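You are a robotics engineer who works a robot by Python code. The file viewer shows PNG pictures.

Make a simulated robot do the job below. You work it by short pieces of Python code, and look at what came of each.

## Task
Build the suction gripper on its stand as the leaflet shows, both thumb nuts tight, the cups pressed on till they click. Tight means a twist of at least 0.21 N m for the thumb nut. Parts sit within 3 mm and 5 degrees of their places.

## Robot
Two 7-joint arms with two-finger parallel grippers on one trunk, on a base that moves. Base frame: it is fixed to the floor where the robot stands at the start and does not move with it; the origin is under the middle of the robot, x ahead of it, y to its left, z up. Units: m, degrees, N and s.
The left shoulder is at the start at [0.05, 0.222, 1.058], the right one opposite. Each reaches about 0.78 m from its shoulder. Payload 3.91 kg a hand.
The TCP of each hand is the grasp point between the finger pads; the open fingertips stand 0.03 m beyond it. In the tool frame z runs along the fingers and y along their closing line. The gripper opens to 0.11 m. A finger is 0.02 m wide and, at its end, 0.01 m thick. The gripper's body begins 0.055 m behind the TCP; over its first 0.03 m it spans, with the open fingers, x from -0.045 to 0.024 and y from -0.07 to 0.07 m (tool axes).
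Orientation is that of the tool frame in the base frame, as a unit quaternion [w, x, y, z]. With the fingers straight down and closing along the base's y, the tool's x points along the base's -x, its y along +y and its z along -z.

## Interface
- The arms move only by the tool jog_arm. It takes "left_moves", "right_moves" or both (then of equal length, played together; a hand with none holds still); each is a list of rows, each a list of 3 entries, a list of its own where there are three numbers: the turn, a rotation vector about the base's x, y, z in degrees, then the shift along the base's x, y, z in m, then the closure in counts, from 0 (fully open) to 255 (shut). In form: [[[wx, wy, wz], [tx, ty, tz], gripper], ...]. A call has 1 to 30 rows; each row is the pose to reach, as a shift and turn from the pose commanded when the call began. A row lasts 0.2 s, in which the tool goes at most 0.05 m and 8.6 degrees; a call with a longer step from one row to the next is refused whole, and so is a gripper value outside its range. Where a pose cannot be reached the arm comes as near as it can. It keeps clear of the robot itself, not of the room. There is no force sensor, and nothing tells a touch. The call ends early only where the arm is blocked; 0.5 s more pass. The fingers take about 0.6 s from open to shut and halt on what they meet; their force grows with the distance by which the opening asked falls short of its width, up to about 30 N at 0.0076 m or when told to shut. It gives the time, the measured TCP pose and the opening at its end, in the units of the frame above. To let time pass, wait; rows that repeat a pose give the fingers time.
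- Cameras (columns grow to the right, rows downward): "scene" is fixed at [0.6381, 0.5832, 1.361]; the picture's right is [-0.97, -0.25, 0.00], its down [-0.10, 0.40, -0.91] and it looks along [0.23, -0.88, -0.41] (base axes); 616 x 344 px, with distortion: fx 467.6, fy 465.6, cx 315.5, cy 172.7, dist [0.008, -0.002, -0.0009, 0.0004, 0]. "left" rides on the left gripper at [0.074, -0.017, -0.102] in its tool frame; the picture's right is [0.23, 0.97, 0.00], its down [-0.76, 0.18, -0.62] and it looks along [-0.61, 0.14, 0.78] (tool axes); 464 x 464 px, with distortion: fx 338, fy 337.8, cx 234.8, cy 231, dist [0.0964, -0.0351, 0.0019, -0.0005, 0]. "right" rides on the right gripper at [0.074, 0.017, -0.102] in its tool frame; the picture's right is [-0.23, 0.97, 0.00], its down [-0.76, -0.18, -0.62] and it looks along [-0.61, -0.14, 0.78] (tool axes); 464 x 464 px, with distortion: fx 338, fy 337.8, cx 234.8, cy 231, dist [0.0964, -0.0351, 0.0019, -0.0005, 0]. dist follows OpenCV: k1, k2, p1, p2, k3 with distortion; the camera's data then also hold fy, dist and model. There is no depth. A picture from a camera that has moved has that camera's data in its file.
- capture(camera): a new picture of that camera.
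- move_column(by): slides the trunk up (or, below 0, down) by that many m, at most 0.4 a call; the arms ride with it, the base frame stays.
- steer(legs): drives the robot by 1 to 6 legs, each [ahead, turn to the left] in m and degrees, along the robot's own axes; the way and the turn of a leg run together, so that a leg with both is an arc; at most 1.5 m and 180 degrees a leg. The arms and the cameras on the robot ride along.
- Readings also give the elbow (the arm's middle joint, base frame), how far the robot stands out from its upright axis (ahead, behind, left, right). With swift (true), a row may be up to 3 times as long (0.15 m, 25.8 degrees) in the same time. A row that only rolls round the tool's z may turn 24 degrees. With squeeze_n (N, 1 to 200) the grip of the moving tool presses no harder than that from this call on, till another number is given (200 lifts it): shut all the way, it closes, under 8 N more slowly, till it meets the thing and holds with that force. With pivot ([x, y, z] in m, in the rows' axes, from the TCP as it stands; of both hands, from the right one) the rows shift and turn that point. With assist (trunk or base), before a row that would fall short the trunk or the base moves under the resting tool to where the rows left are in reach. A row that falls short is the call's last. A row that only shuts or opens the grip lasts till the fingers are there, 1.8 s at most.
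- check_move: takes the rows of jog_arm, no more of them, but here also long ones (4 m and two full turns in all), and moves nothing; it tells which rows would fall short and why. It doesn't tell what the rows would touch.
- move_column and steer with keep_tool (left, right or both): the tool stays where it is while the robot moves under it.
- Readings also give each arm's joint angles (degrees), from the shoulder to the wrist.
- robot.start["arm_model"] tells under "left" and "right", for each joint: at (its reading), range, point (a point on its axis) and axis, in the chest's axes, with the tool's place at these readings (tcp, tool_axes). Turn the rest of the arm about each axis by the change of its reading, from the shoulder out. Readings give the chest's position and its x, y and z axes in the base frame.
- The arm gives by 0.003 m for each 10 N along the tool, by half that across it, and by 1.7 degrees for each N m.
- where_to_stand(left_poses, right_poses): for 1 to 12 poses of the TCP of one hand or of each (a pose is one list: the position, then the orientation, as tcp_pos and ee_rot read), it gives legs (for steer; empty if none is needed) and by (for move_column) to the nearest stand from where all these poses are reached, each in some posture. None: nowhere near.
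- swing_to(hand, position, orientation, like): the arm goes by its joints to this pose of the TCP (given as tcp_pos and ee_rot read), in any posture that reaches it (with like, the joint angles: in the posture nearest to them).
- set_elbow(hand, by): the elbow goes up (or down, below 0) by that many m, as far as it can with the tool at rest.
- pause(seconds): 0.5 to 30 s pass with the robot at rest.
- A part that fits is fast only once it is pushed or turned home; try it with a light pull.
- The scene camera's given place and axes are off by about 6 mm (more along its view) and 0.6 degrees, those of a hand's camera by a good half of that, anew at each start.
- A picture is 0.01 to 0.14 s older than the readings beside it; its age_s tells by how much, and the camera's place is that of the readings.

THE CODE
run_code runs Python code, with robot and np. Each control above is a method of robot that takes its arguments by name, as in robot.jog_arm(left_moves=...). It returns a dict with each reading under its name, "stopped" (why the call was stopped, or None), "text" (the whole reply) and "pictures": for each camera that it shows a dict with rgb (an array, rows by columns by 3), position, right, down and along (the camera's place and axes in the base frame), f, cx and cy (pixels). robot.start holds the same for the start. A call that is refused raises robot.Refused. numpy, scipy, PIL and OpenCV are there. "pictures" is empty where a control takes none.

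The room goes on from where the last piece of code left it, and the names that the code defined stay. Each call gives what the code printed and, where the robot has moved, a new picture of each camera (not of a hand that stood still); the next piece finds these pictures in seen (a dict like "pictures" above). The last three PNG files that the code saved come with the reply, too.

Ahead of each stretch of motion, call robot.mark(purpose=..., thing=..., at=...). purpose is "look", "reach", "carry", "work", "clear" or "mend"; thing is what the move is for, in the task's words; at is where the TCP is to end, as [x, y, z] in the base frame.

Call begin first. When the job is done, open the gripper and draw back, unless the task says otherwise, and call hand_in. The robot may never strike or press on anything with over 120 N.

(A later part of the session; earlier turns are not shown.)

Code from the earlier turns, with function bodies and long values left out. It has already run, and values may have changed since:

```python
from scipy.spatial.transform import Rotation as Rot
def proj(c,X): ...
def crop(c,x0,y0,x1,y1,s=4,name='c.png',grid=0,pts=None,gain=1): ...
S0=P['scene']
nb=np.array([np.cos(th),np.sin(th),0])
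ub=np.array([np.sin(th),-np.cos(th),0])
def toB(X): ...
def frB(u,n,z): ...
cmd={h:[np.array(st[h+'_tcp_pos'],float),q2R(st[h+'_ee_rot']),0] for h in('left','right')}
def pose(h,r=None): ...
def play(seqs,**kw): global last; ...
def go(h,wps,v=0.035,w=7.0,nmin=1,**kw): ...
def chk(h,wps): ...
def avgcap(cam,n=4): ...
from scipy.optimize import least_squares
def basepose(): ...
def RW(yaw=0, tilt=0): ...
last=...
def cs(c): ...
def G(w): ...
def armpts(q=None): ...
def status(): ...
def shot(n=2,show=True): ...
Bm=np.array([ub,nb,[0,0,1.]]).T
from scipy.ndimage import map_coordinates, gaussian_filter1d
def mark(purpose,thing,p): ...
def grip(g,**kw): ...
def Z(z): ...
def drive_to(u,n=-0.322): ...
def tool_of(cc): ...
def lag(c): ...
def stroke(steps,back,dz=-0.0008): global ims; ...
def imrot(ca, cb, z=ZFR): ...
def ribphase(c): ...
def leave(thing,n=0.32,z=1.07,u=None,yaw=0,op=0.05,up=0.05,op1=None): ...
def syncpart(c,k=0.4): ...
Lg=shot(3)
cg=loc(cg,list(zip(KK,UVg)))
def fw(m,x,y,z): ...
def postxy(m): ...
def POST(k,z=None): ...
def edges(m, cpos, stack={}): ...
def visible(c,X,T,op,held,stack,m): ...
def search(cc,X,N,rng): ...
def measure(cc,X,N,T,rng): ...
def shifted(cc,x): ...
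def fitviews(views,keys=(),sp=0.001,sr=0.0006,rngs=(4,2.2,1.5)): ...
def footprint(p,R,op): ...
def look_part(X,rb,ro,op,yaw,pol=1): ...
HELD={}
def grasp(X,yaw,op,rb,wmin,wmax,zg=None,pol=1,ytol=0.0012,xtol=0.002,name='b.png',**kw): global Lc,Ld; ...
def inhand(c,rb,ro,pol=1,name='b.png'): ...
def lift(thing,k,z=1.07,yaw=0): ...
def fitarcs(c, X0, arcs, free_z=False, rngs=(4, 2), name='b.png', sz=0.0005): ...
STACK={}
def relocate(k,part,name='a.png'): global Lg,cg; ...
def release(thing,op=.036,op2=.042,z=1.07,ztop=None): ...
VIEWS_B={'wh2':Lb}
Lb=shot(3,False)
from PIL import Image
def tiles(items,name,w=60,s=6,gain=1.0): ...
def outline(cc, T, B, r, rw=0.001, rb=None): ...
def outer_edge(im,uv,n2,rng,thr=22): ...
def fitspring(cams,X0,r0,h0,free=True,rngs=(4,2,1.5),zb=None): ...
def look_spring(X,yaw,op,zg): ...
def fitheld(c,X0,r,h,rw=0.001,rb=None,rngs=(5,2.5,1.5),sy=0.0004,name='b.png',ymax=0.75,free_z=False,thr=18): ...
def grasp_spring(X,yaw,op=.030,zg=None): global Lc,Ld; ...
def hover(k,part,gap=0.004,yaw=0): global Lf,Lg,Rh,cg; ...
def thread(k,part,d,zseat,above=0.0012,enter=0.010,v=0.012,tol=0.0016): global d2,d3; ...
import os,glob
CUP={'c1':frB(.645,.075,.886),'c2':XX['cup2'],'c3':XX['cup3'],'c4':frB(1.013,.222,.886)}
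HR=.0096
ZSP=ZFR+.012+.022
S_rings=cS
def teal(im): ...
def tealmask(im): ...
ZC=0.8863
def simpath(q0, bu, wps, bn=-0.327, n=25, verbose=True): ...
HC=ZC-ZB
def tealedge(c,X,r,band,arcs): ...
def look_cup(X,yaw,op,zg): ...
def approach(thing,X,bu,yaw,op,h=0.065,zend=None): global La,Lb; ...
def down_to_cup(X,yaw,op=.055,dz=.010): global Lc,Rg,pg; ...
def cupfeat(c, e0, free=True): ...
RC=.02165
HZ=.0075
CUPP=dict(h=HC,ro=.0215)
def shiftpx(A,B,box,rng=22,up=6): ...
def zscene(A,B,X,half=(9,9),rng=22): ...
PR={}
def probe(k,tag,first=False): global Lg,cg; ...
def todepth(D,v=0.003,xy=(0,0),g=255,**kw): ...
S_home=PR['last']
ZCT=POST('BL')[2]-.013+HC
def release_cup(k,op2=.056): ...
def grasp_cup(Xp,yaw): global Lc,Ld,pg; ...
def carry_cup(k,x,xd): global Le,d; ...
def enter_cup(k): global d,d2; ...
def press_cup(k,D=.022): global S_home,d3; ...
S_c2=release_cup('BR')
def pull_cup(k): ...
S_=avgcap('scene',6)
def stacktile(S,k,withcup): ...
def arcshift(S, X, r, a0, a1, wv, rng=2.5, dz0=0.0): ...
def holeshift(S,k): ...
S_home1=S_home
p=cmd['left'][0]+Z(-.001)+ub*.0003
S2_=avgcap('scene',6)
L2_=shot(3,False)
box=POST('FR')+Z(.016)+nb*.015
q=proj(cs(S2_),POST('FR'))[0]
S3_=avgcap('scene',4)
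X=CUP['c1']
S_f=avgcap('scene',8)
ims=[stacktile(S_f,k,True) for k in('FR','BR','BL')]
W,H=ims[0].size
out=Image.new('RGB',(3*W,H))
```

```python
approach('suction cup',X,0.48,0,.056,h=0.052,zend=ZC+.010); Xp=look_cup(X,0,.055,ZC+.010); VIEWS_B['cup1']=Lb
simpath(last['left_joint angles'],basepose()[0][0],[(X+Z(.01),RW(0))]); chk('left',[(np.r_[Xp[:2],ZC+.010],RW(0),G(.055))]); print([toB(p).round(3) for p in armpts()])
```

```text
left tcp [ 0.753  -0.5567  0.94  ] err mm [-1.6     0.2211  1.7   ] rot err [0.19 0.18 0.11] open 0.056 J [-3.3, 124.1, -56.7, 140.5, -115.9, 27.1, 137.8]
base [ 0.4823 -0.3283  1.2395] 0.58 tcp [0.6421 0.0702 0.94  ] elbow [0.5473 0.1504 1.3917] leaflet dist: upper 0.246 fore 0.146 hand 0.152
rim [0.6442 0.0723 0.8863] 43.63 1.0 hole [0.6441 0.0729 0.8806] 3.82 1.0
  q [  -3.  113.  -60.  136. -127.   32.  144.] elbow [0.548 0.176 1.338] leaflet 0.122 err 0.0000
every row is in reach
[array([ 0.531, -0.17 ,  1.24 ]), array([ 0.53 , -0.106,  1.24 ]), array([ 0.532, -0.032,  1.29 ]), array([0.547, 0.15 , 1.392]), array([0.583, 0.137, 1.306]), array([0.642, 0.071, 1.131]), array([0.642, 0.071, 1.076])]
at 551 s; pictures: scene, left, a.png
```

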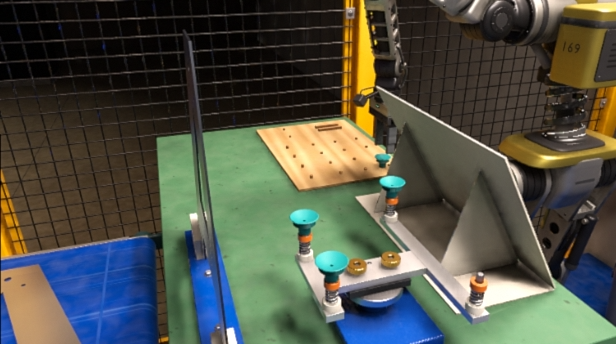

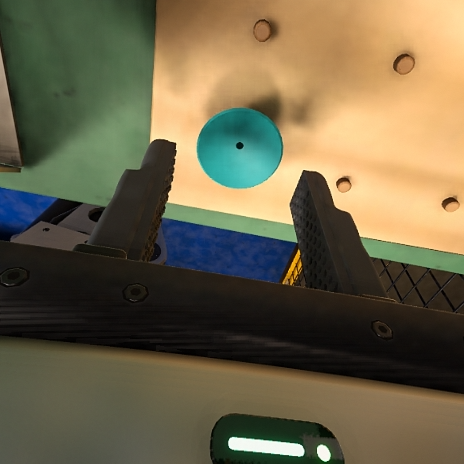

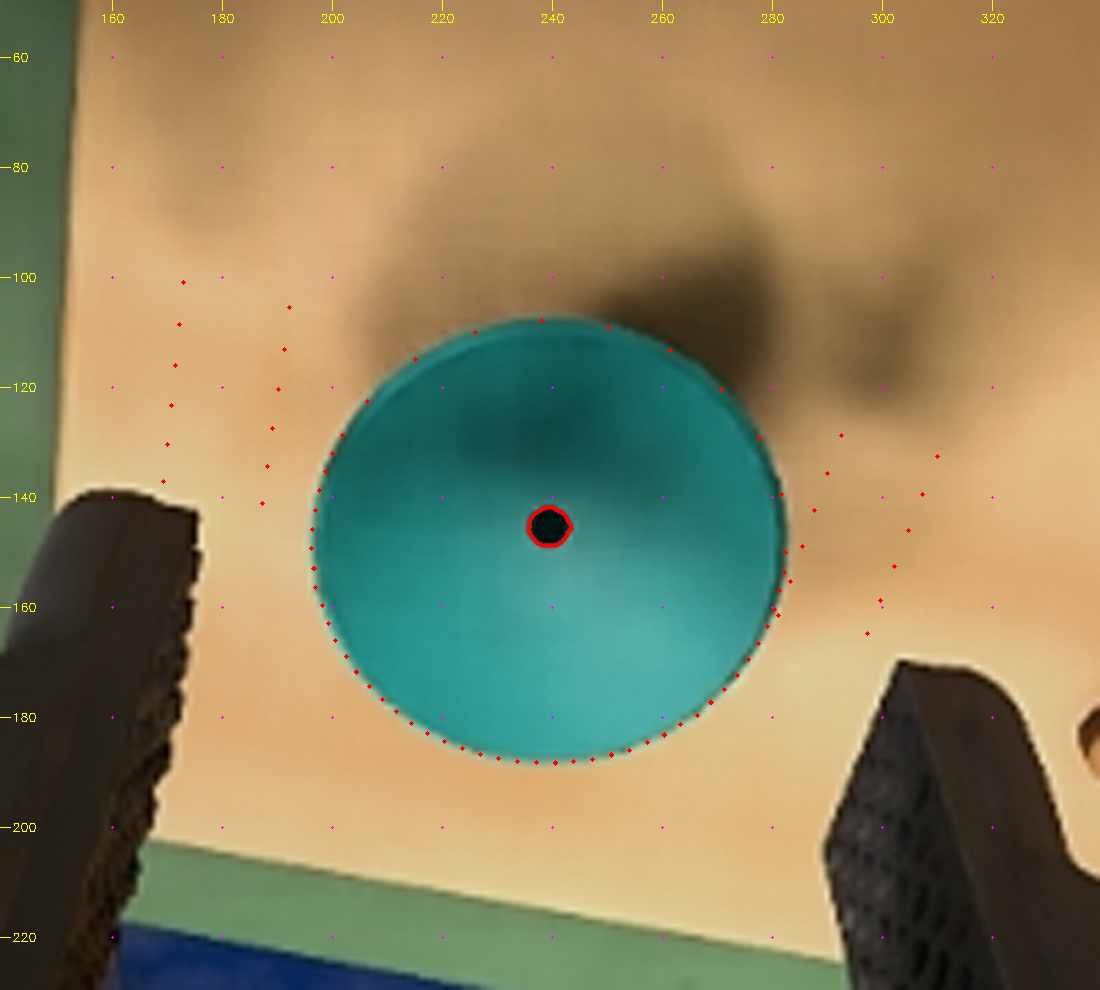

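```python
def lift(thing,k,z=1.07,yaw=0):
    p=cmd['left'][0]; b=toB(p); mark('carry',thing,POST(k))
    go('left',[(p+Z(.05),cmd['left'][1],255),(frB(b[0],.24,1.06),RW(yaw),255),(frB(.60,.295,z),RW(yaw),255)],v=0.045,w=8)
    c=shot(3,False); syncpart(c,0.3); status(); return c
x,xd=grasp_cup(Xp,0); status(); carry_cup('FL',x,xd)
d=hover('FL',CUPP,gap=0.005)
```

```text
left tcp [ 0.7558 -0.5557  0.8966] err mm [0.1511 1.5471 0.3   ] rot err [-0.18  0.19 -0.04] open 0.0543 J [-2.7, 112.8, -59.3, 135.4, -125.5, 31.9, 142.1]
in hand [-1.0464  1.1463 11.8274] good 37 of 43
lip [-1.1796  1.1722 12.0631] tilt [0. 0.] hole px [238.05 190.62] res [ 0.03 -0.03] good 25 of 28 bottom [-1.1795  1.172  41.5631]
left tcp [ 0.7549 -0.556   0.8972] err mm [-0.7489  1.2471  0.9   ] rot err [-0.18  0.19 -0.04] open 0.0395 J [-2.6, 112.9, -59.6, 135.5, -125.8, 31.7, 142.2]
lip [-1.1742  0.4167 11.4628] tilt [1.56 0.81] hole px [235.97 190.84] res [ 0.01 -0.14] good 26 of 27 bottom [-0.7583 -0.3887 40.9489]
base [ 0.4823 -0.3283  1.2395] 0.58 tcp [0.6426 0.0722 0.8972] elbow [0.5419 0.1754 1.3389] leaflet dist: upper 0.210 fore 0.120 hand 0.152
left tcp [ 0.9175 -0.3953  1.0853] err mm [0.3415 2.2101 0.3   ] rot err [ 0.02 -0.47 -0.15] open 0.0395 J [29.2, 137.6, -75.0, 100.1, -48.3, 56.5, 45.1]
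base [ 0.4825 -0.3282  1.2394] 0.57 tcp [0.5983 0.2965 1.0853] elbow [0.4318 0.1084 1.4224] leaflet dist: upper 0.270 fore 0.220 hand 0.158
lip [-0.7539  0.3219 10.8856] tilt [1.56 1.43] hole px [236.02 190.48] res [ 0.   -0.07] good 20 of 26 bottom [-0.0201 -0.4824 40.3655]
HELD [-0.6766 -0.0332 11.1742]
carried cmd minus reading mm [ 0.6464 -2.2811 -1.9362]
base [-0.0567 -0.3279  1.2391] -0.31 tcp [0.0677 0.2948 1.087 ] elbow [-0.1004  0.1102  1.4215] leaflet dist: upper 0.306 fore 0.210 hand 0.131
left tcp [0.5566 0.0543 1.0371] err mm [-1.3205 -1.7159 -0.6798] rot err [-0.14  0.08 -0.  ] open 0.0395 J [30.9, 141.8, -86.8, 114.1, -52.7, 42.9, 47.2]
base [-0.0548 -0.329   1.2405] -0.3 tcp [0.0242 0.2437 1.0371] elbow [-0.1154  0.0932  1.4312] leaflet dist: upper 0.313 fore 0.157 hand 0.106
 view 0 n 86 inl 0.97 shift mm [ 0.3881 -0.1699  0.6359] rot [-0.01 -0.   -0.01]
post tip minus part bottom mm [-0.5091  0.7179 -5.2246] tilt [ 0.14 -0.1 ]
at 561 s; pictures: scene, right, left, b.png, a.png
```

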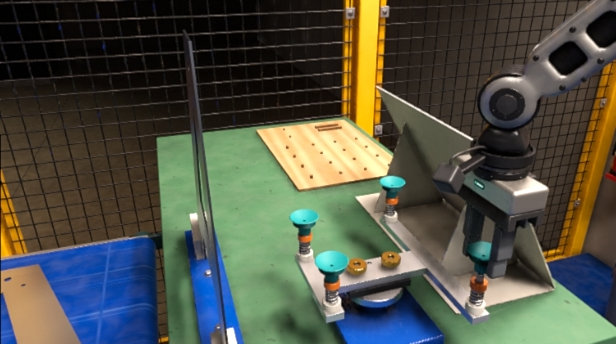

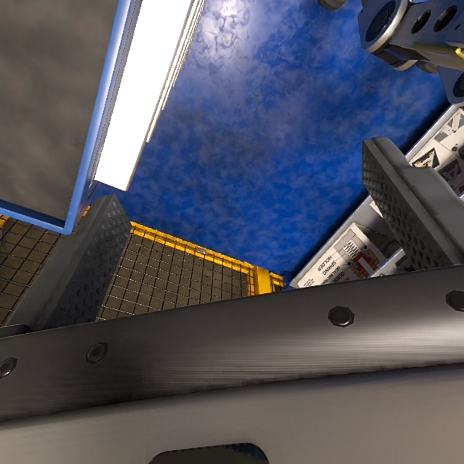

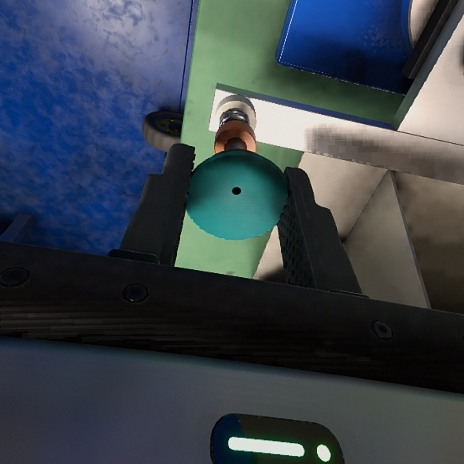

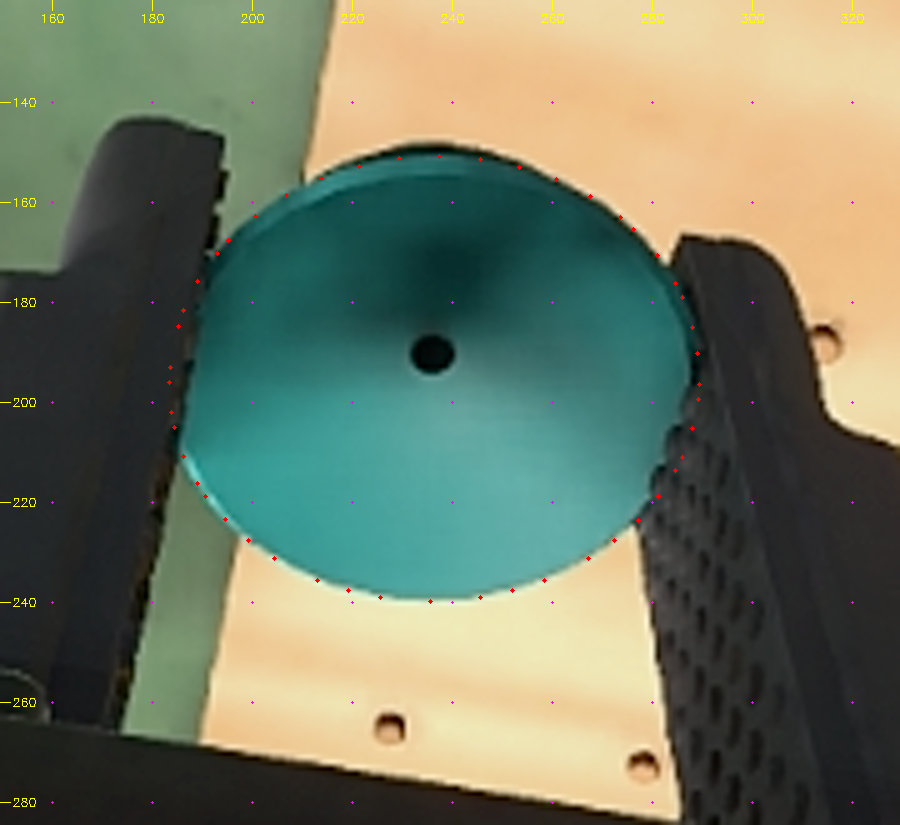

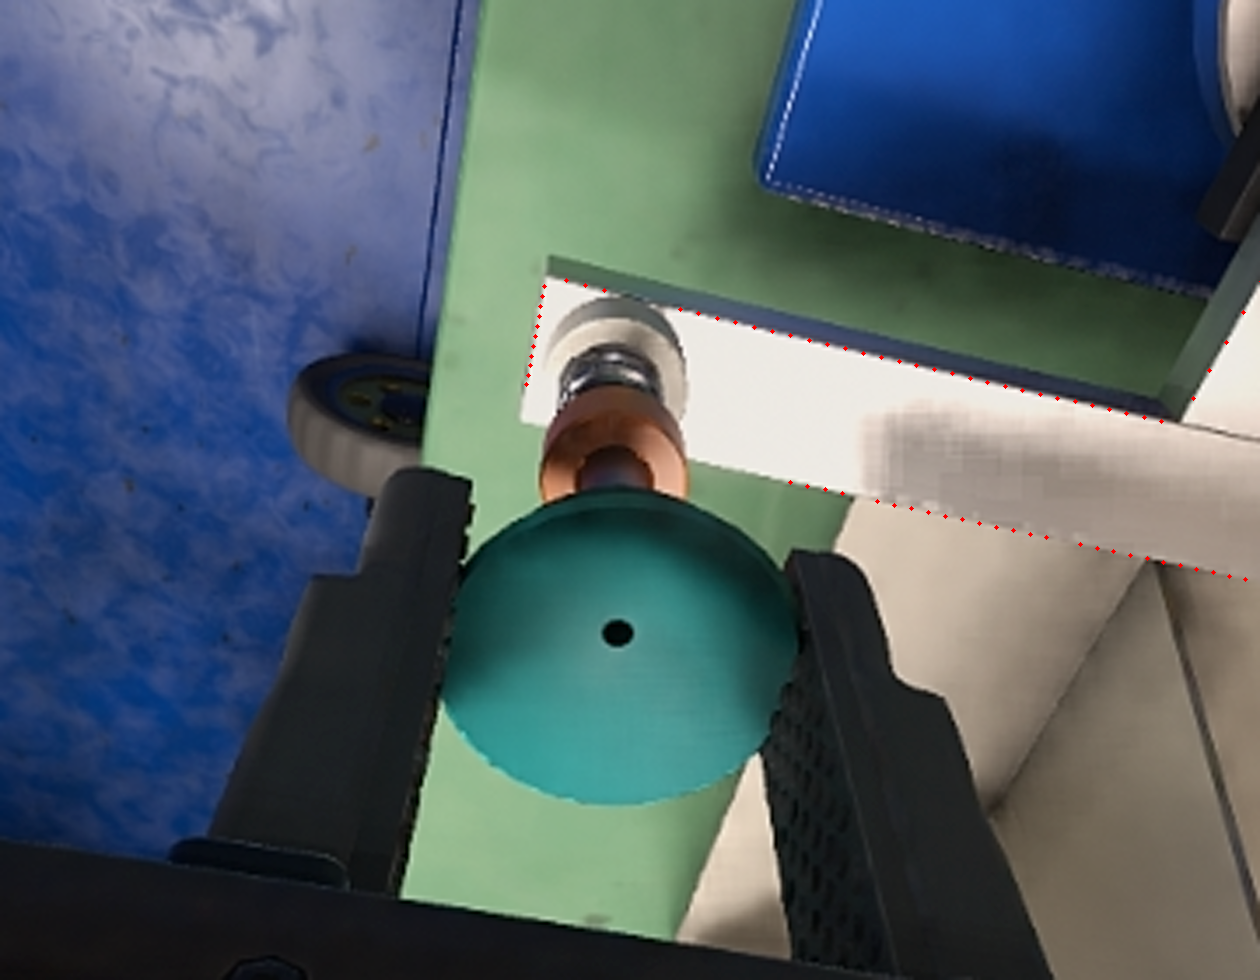

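```python
xg,qg,_=cupfeat(Lg,HELD['x6'][:3]); xm=(2*HELD['x6']+xg)/3; tilt=0.8*xm[3:]
p,R=tool_of(cg); tb=xm[:3]+HC*np.array([tilt[1],-tilt[0],1.0]); HELD['t']=tb-Z(HC); HELD['qh']=qg
d=POST('FL')-(p+R@tb); print('d',Bm.T@d*1e3,np.degrees(tilt))
k='FL'; probe(k,'hover',True)
Rn=Rh@Rot.from_rotvec([-tilt[0],-tilt[1],0]).as_matrix(); p0=cmd['left'][0]+np.r_[d[:2],0]+Rh@tb-Rn@tb; Rh=Rn
go('left',[(p0+Z(d[2]+.002),Rh,255)],v=0.004,nmin=2)
dd=relocate(k,CUPP,None); print(dd)
assert np.hypot(*dd[:2])<.0013
p1=cmd['left'][0]+np.r_[dd[:2],0]
go('left',[(p1+Z(-.0007),Rh,255),(np.r_[p1[:2],PR['z0']+PR['d0']-.007],Rh,255)],v=0.004)
d2=probe(k,'entered')
```

```text
lip [-1.3322  0.4692 12.1403] tilt [ 1.18 -0.06] hole px [236.02 190.51] res [ 0.05 -0.09] good 19 of 26 bottom [-1.3631 -0.1385 41.6341]
d [-0.3545  0.8306 -4.9024] [1.1487 0.5796]
 view 0 n 89 inl 0.98 shift mm [ 0.327  -0.0584  0.8968] rot [-0.01 -0.   -0.02]
post tip minus part bottom mm [-0.3142  0.7197 -5.166 ] tilt [ 0.14 -0.1 ]
lip [-1.1673  0.4815 11.7061] tilt [1.56 0.57] hole px [236.03 190.51] res [ 0.09 -0.04] good 20 of 27 bottom [-0.8714 -0.3223 41.1937]
hover: cmd depth -4.90 | hand cam -5.17 | scene body -4.91 (1.00) finger -4.90 (1.00) | reading -4.90 | hole shift px [ 0.01 -0.  ]
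left tcp [0.5567 0.0554 1.035 ] err mm [-1.6097 -2.284   0.1371] rot err [ 0.11  0.04 -0.15] open 0.0395 J [32.1, 141.5, -87.8, 113.5, -52.3, 42.8, 46.0]
 view 0 n 91 inl 0.99 shift mm [0.4934 1.2479 0.2105] rot [-0.   -0.01 -0.  ]
post tip minus part bottom mm [-0.5489 -0.1099 -2.0451] tilt [ 1.1  -0.45]
[-0.0004  0.0004 -0.002 ]
left tcp [0.557  0.0561 1.0272] err mm [-0.9151 -1.9811  1.3226] rot err [ 0.04 -0.1  -0.03] open 0.0395 J [32.2, 140.5, -88.8, 113.4, -52.6, 41.5, 46.0]
 view 0 n 85 inl 0.98 shift mm [-0.2479  0.8465  0.355 ] rot [-0.   -0.   -0.01]
post tip minus part bottom mm [-0.0581  0.0958  5.3914] tilt [ 1.38 -0.54]
lip [-1.0399  0.5498 11.4941] tilt [0.8 0.5] hole px [236.06 190.63] res [ 0.5  -0.05] good 25 of 27 bottom [-0.7825  0.1355 40.9901]
entered: cmd depth 7.00 | hand cam 5.39 | scene body 7.86 (0.99) finger -15.54 (0.74) | reading 5.00 | hole shift px [0.04 0.11]
at 568 s; pictures: scene, left, c.png, b.png
```

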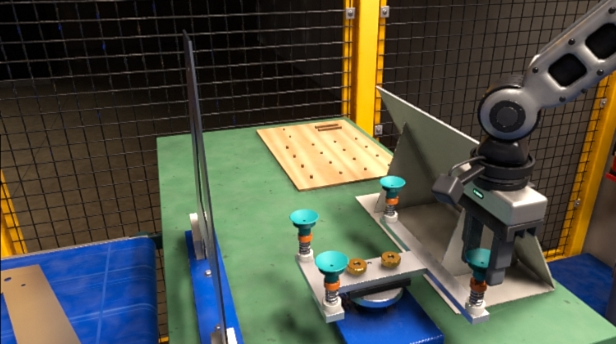

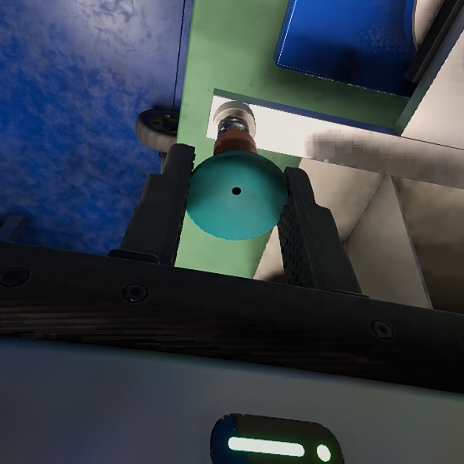

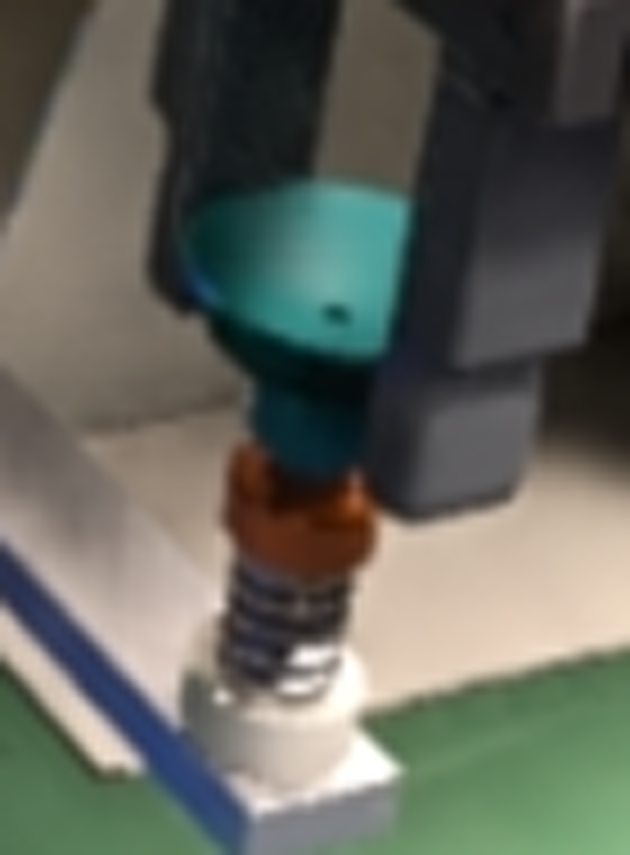

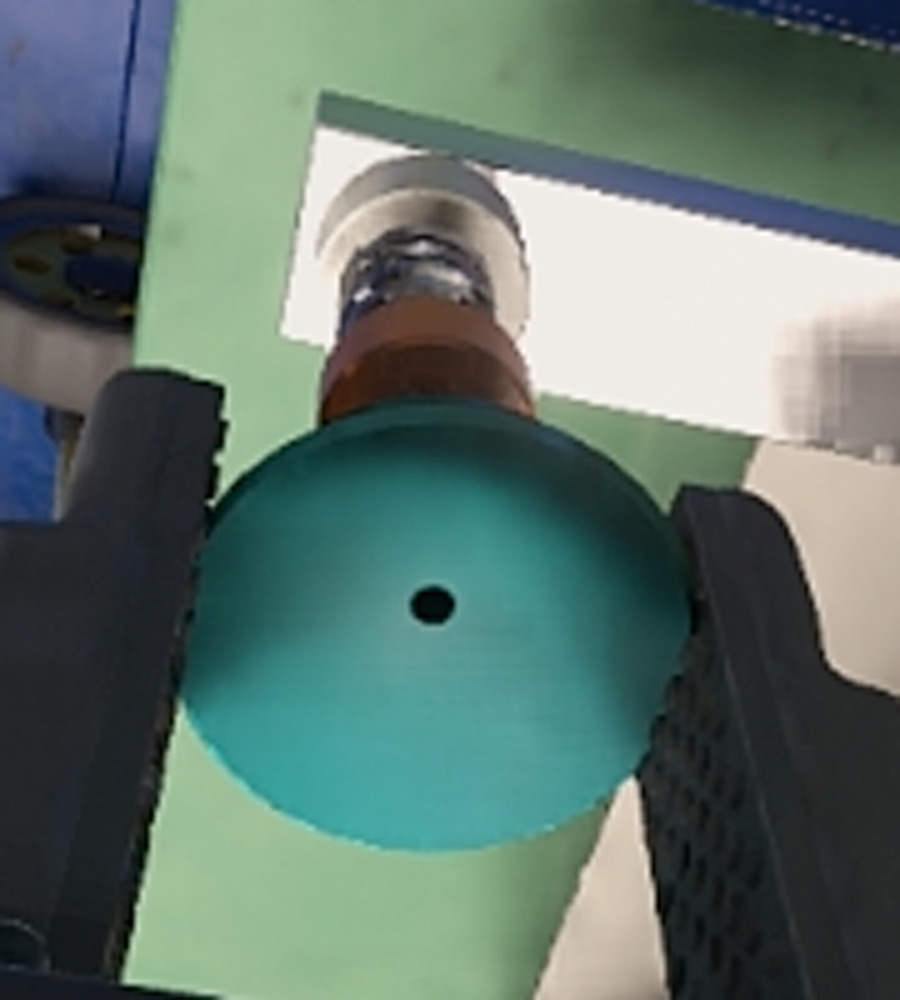

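```python
S_ent=PR['last']
mark('work','suction cup',np.r_[POST(k)[:2],POST(k)[2]-.013+.041])
todepth(.0225,v=0.003); S_home=avgcap('scene',6); d3=relocate(k,CUPP,None); x3,_,_=cupfeat(Lg,HELD['t'])
print('cup went down',zscene(S_ent,S_home,POST(k)+Z(.022)+nb*.008,(8,8),rng=12),'lag',(pose('left')[0][2]-cmd['left'][0][2])*1e3,'stand',shiftpx(S_ent,S_home,(322,304,346,322),rng=4),shiftpx(S_ent,S_home,(465,306,492,324),rng=4))
q=proj(cs(S_home),POST(k))[0]; crop(S_home,int(q[0])-35,int(q[1])-45,int(q[0])+35,int(q[1])+50,9,'c.png',gain=1.3); crop(Lg,150,70,330,270,5,'b.png',gain=1.3)
```

```text
left tcp [0.5567 0.0565 1.0203] err mm [-1.2151 -1.5811  9.9226] rot err [ 0.14 -0.43 -0.03] open 0.0395 J [31.8, 139.3, -89.6, 113.2, -53.1, 39.9, 46.5]
 view 0 n 80 inl 0.98 shift mm [1.1547 1.2095 0.8273] rot [-0.   -0.01  0.  ]
post tip minus part bottom mm [-0.1322  0.0462 12.3024] tilt [ 1.35 -0.18]
lip [-1.014   0.4446 11.417 ] tilt [1.36 0.25] hole px [236.04 190.68] res [ 0.11 -0.07] good 24 of 28 bottom [-0.8846 -0.2558 40.9084]
cup went down (-0.006888246630684301, 0.99) lag 9.922591142373927 stand (array([-0.0002, -0.0051]), 0.9992721080780029) (array([0.1438, 0.1144]), 0.9858682751655579)
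at 574 s; pictures: scene, left, c.png, b.png
```

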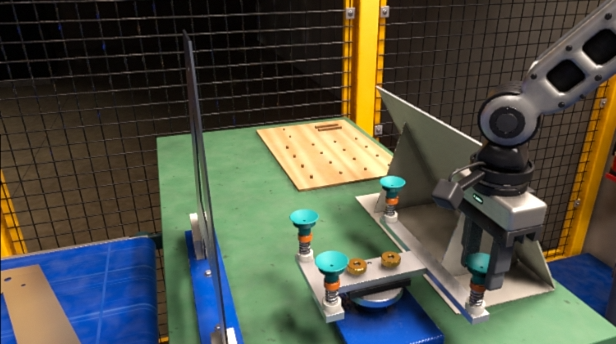

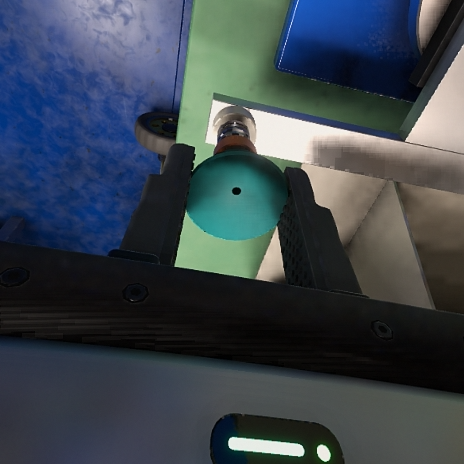

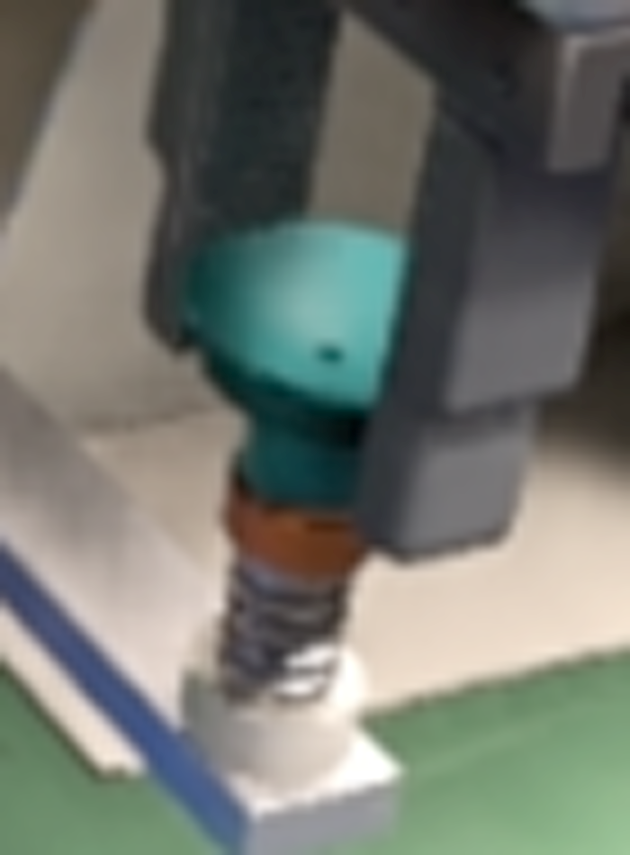

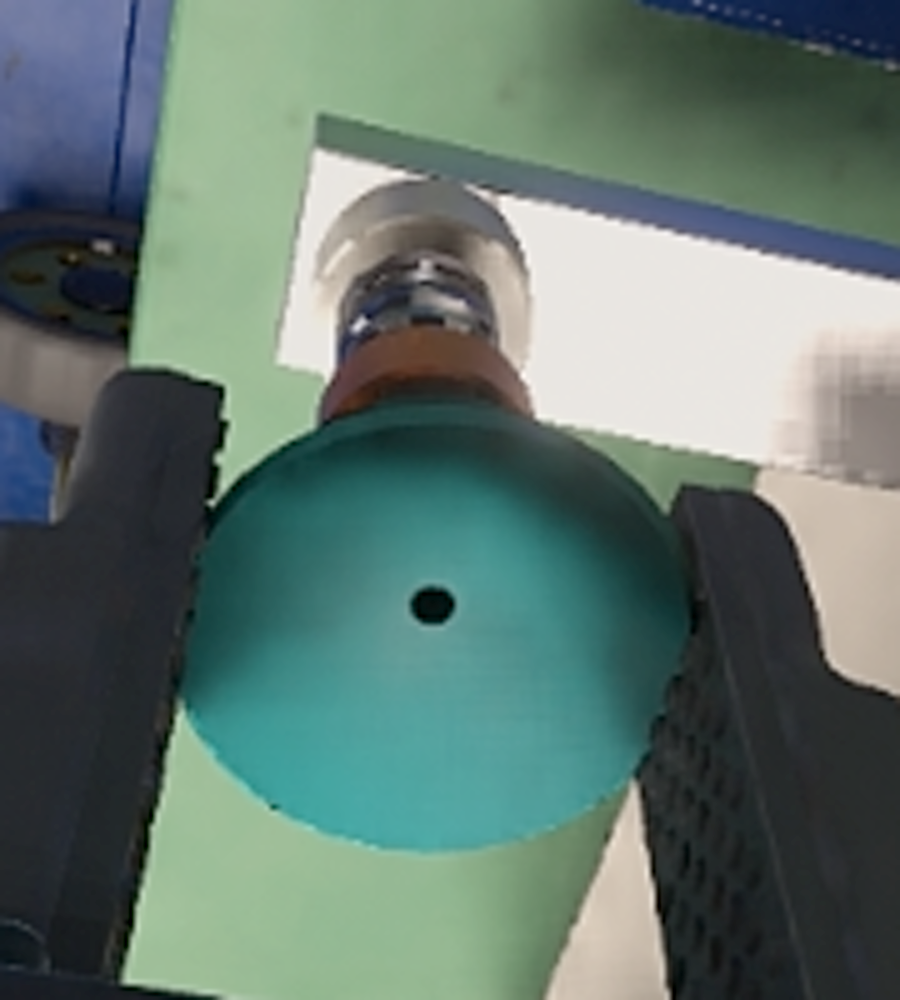

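```python
P=POST(k); print(dict(ringbot=arcshift(S_home,np.r_[P[:2],ZSP],.0107,-35,35,[1,0,-1],dz0=.002),ringtop=arcshift(S_home,np.r_[P[:2],ZSP+HR],.0095,-25,25,[-1,0,0],dz0=.002),rimfar=arcshift(S_home,np.r_[P[:2],ZCT],RC,155,205,[1,-.5,-.5],dz0=.002),rimnear=arcshift(S_home,np.r_[P[:2],ZCT],RC,-30,5,[0,1,1],dz0=.001)))
todepth(.0100,v=0.004); S_pull=avgcap('scene',5); dz=zscene(S_home,S_pull,P+Z(.016)+nb*.008,(8,8),rng=8); print('cup moved',dz,'lag',(cmd['left'][0][2]-pose('left')[0][2])*1e3)
assert dz[0]<.0007
mark('clear','suction cup',np.r_[cmd['left'][0][:2],1.085]); z_=pose('left')[0][2]
grip(G(.060)); print('hand rose',(pose('left')[0][2]-z_)*1e3)
```

```text
{'ringbot': np.float64(2.3), 'ringtop': np.float64(3.35), 'rimfar': np.float64(1.95), 'rimnear': np.float64(2.25)}
left tcp [0.557  0.0566 1.0205] err mm [-0.9151 -1.4811 -2.3774] rot err [ 0.11  0.04 -0.04] open 0.0395 J [31.7, 139.7, -89.4, 113.4, -52.8, 40.3, 46.2]
cup moved (0.00021516130736264584, 1.0) lag 2.377408857626051
left tcp [0.5573 0.0572 1.0229] err mm [-0.6151 -0.8811  0.0226] rot err [ 0.11  0.04 -0.04] open 0.0595 J [31.9, 139.9, -89.2, 113.3, -52.6, 40.8, 46.0]
hand rose 2.3999999999999577
at 582 s; pictures: scene, left
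```

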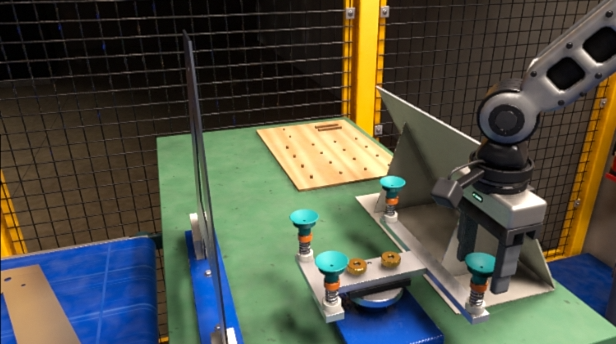

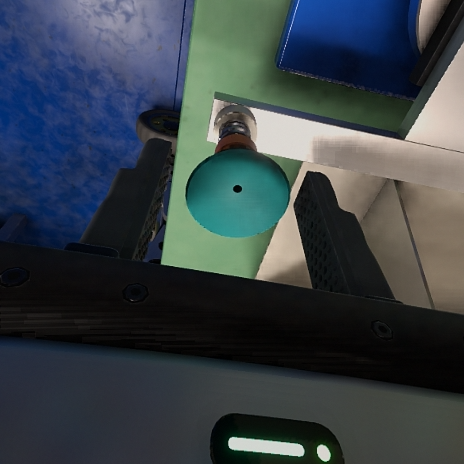

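```python
STACK['FL']=(ZCT,.022)
p=cmd['left'][0]; pe=frB(0.125,0.375,1.19); wps=[(np.r_[p[:2],1.062],Rh,G(.062)),(frB(.05,.29,1.12),RW(0),G(.085)),(pe,RW(0),0)]
r=chk('left',wps); assert 'every row is in reach' in r['text']
mark('clear','suction gripper',pe); go('left',wps,v=0.04); status()
L_end=shot(4,False); crop(L_end,0,0,464,300,3,'a.png')
S_end=avgcap('scene',8); crop(S_end,275,160,515,335,5.5,'c.png')
```

```text
every row is in reach
left tcp [0.721  0.0411 1.1893] err mm [-0.6993 -1.6406 -0.7   ] rot err [-0.02  0.47 -0.15] open 0.1096 J [15.3, 128.1, -53.5, 64.0, -42.0, 82.0, 37.1]
base [-0.0563 -0.3289  1.2383] -0.3 tcp [0.126  0.3735 1.1893] elbow [-0.0374  0.1373  1.4065] leaflet dist: upper 0.286 fore 0.299 hand 0.221
at 584 s; pictures: scene, left, a.png, c.png
```

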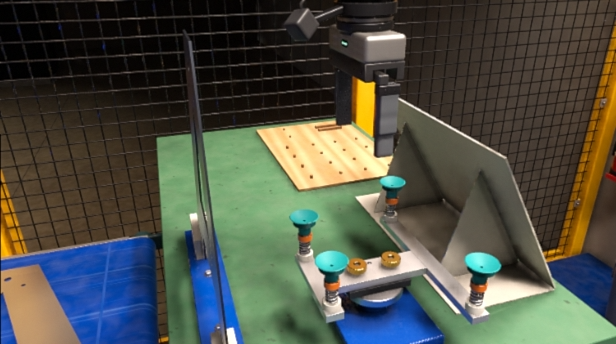

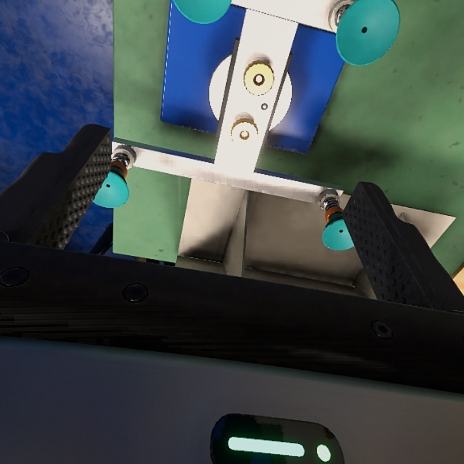

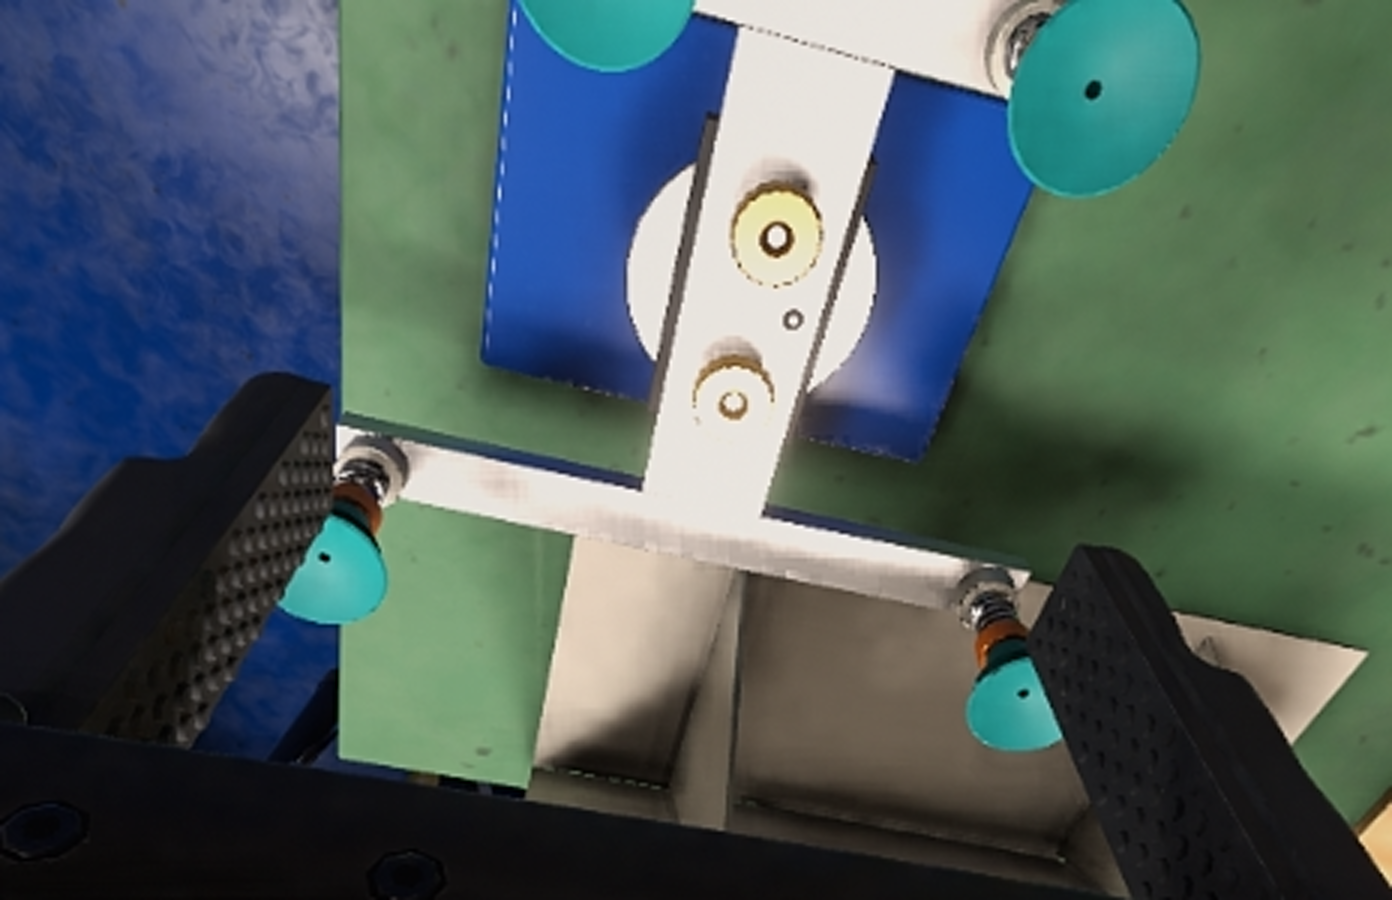

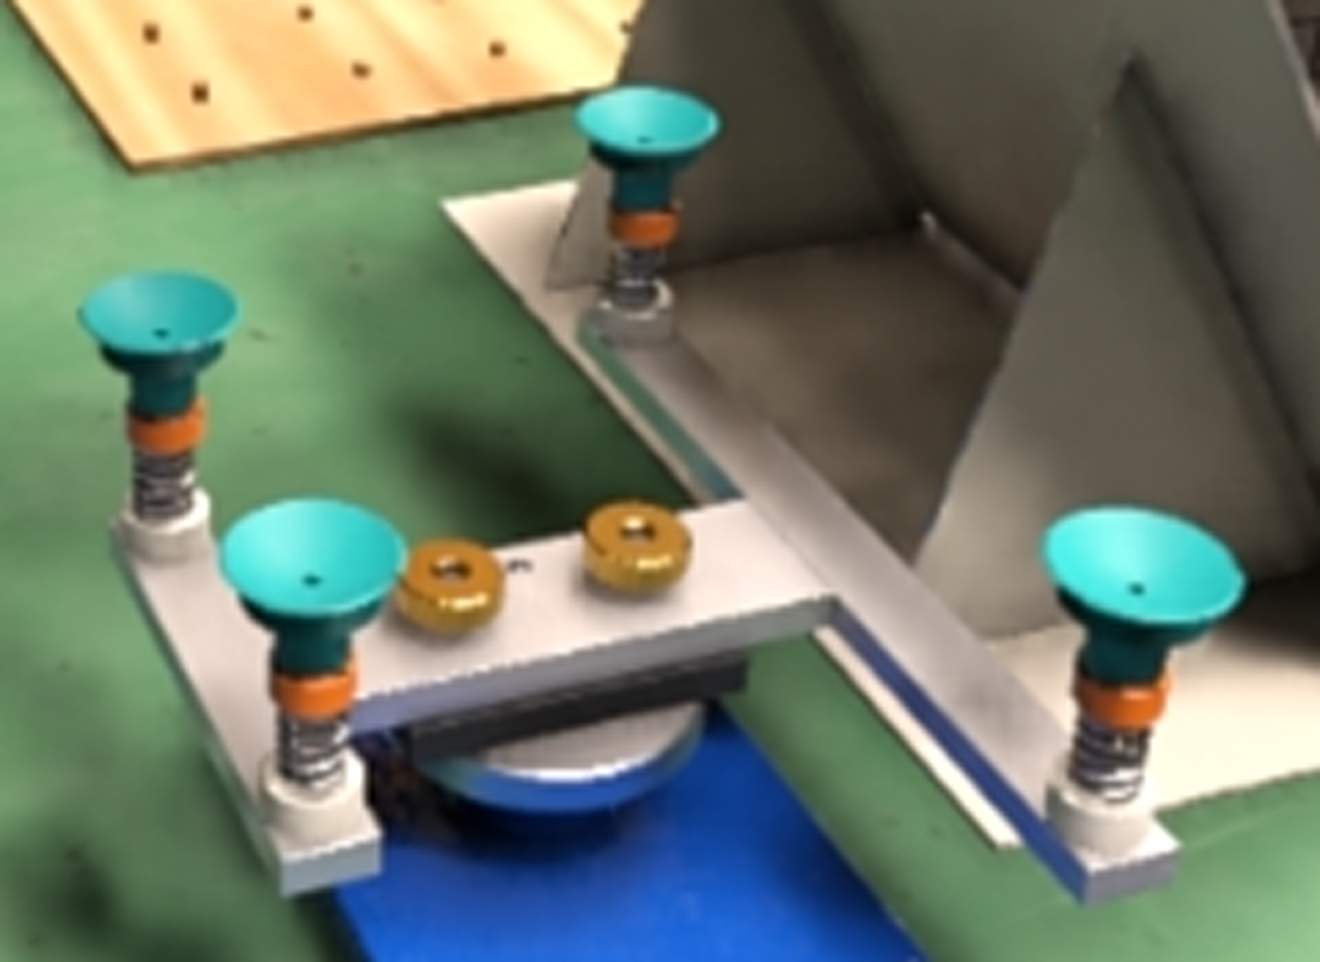

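```python
for n_,b in {'leaflet top right':(495,148,520,172),'leaflet foot right':(540,275,562,298),'leaflet foot left':(350,190,374,206),'blue base':(425,318,448,338)}.items(): print(n_,shiftpx(S0,S_end,b,rng=5))
for n_,b in {'front nut':(381,250,401,268),'back nut':(351,258,367,275),'frame corner':(468,312,492,325)}.items(): print(n_,shiftpx(S_rings,S_end,b,rng=4))
for k in POST and ['FR','BR','BL','FL']:
    P=POST(k); a=dict(ringbot=arcshift(S_end,np.r_[P[:2],ZSP],.0107,-35,35,[1,0,-1],dz0=.002),ringtop=arcshift(S_end,np.r_[P[:2],ZSP+HR],.0095,-25,25,[-1,0,0],dz0=.002),rimfar=arcshift(S_end,np.r_[P[:2],ZCT],RC,155,205,[1,-.5,-.5],dz0=.002),rimnear=arcshift(S_end,np.r_[P[:2],ZCT],RC,-25,25,[0,1,1],dz0=.001)); print(k,{x:float(y) for x,y in a.items()})
Image.fromarray(np.vstack([np.asarray(S0['rgb']).astype(np.uint8),np.asarray(S_end['rgb']).astype(np.uint8)])).resize((1232,1376),Image.LANCZOS).save('a.png'); print(last['left_opening'],last['right_opening'])
```

```text
leaflet top right (array([-2.6528,  0.0126]), 0.8786571621894836)
leaflet foot right (array([-1.108 ,  0.6649]), 0.9516212344169617)
leaflet foot left (array([-0.6418,  0.1724]), 0.9962781667709351)
blue base (array([-0.7319,  0.1721]), 0.8536067605018616)
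front nut (array([0.0614, 0.1767]), 0.9294822216033936)
back nut (array([0.0624, 0.3299]), 0.8315408825874329)
frame corner (array([ 0.0765, -0.0327]), 0.9929662942886353)
FR {'ringbot': 2.8, 'ringtop': 3.8, 'rimfar': 3.45, 'rimnear': 1.85}
BR {'ringbot': 2.75, 'ringtop': 2.75, 'rimfar': 2.35, 'rimnear': 1.9}
BL {'ringbot': 2.35, 'ringtop': 2.7, 'rimfar': 2.2, 'rimnear': 0.65}
FL {'ringbot': 2.35, 'ringtop': 2.6, 'rimfar': 2.25, 'rimnear': 1.1}
0.1096 0.1102
at 584 s; pictures: a.png
```

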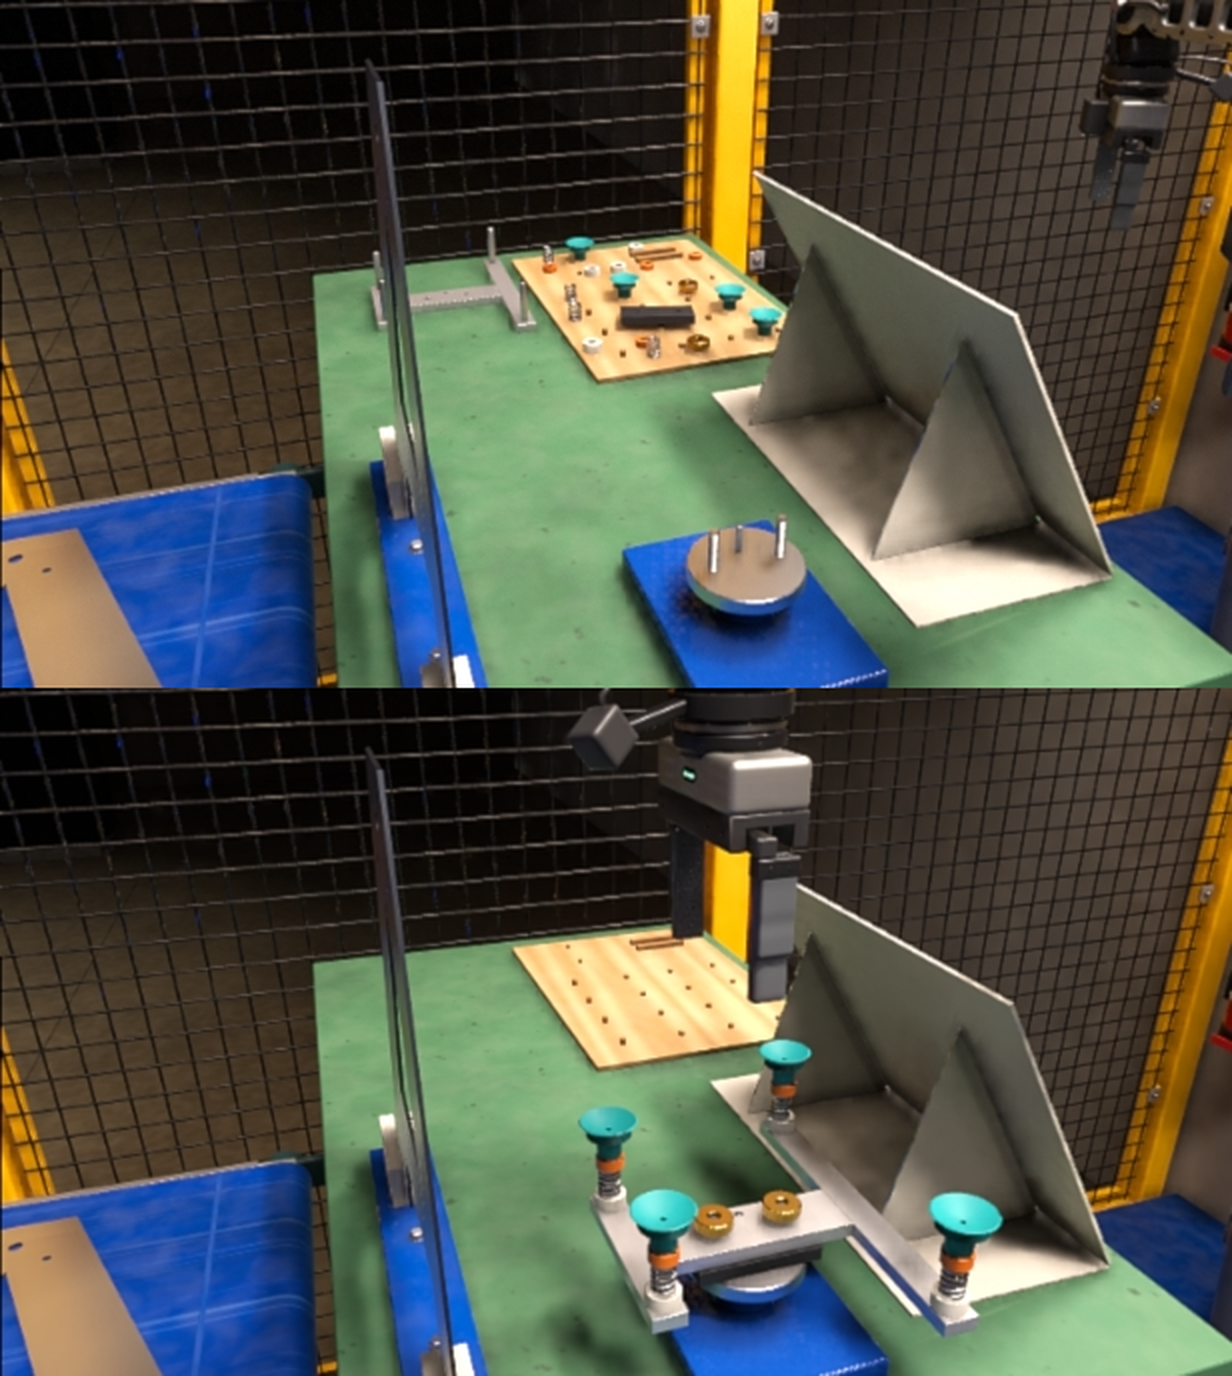

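Request:
hand_in()

```text
Handed in.
```

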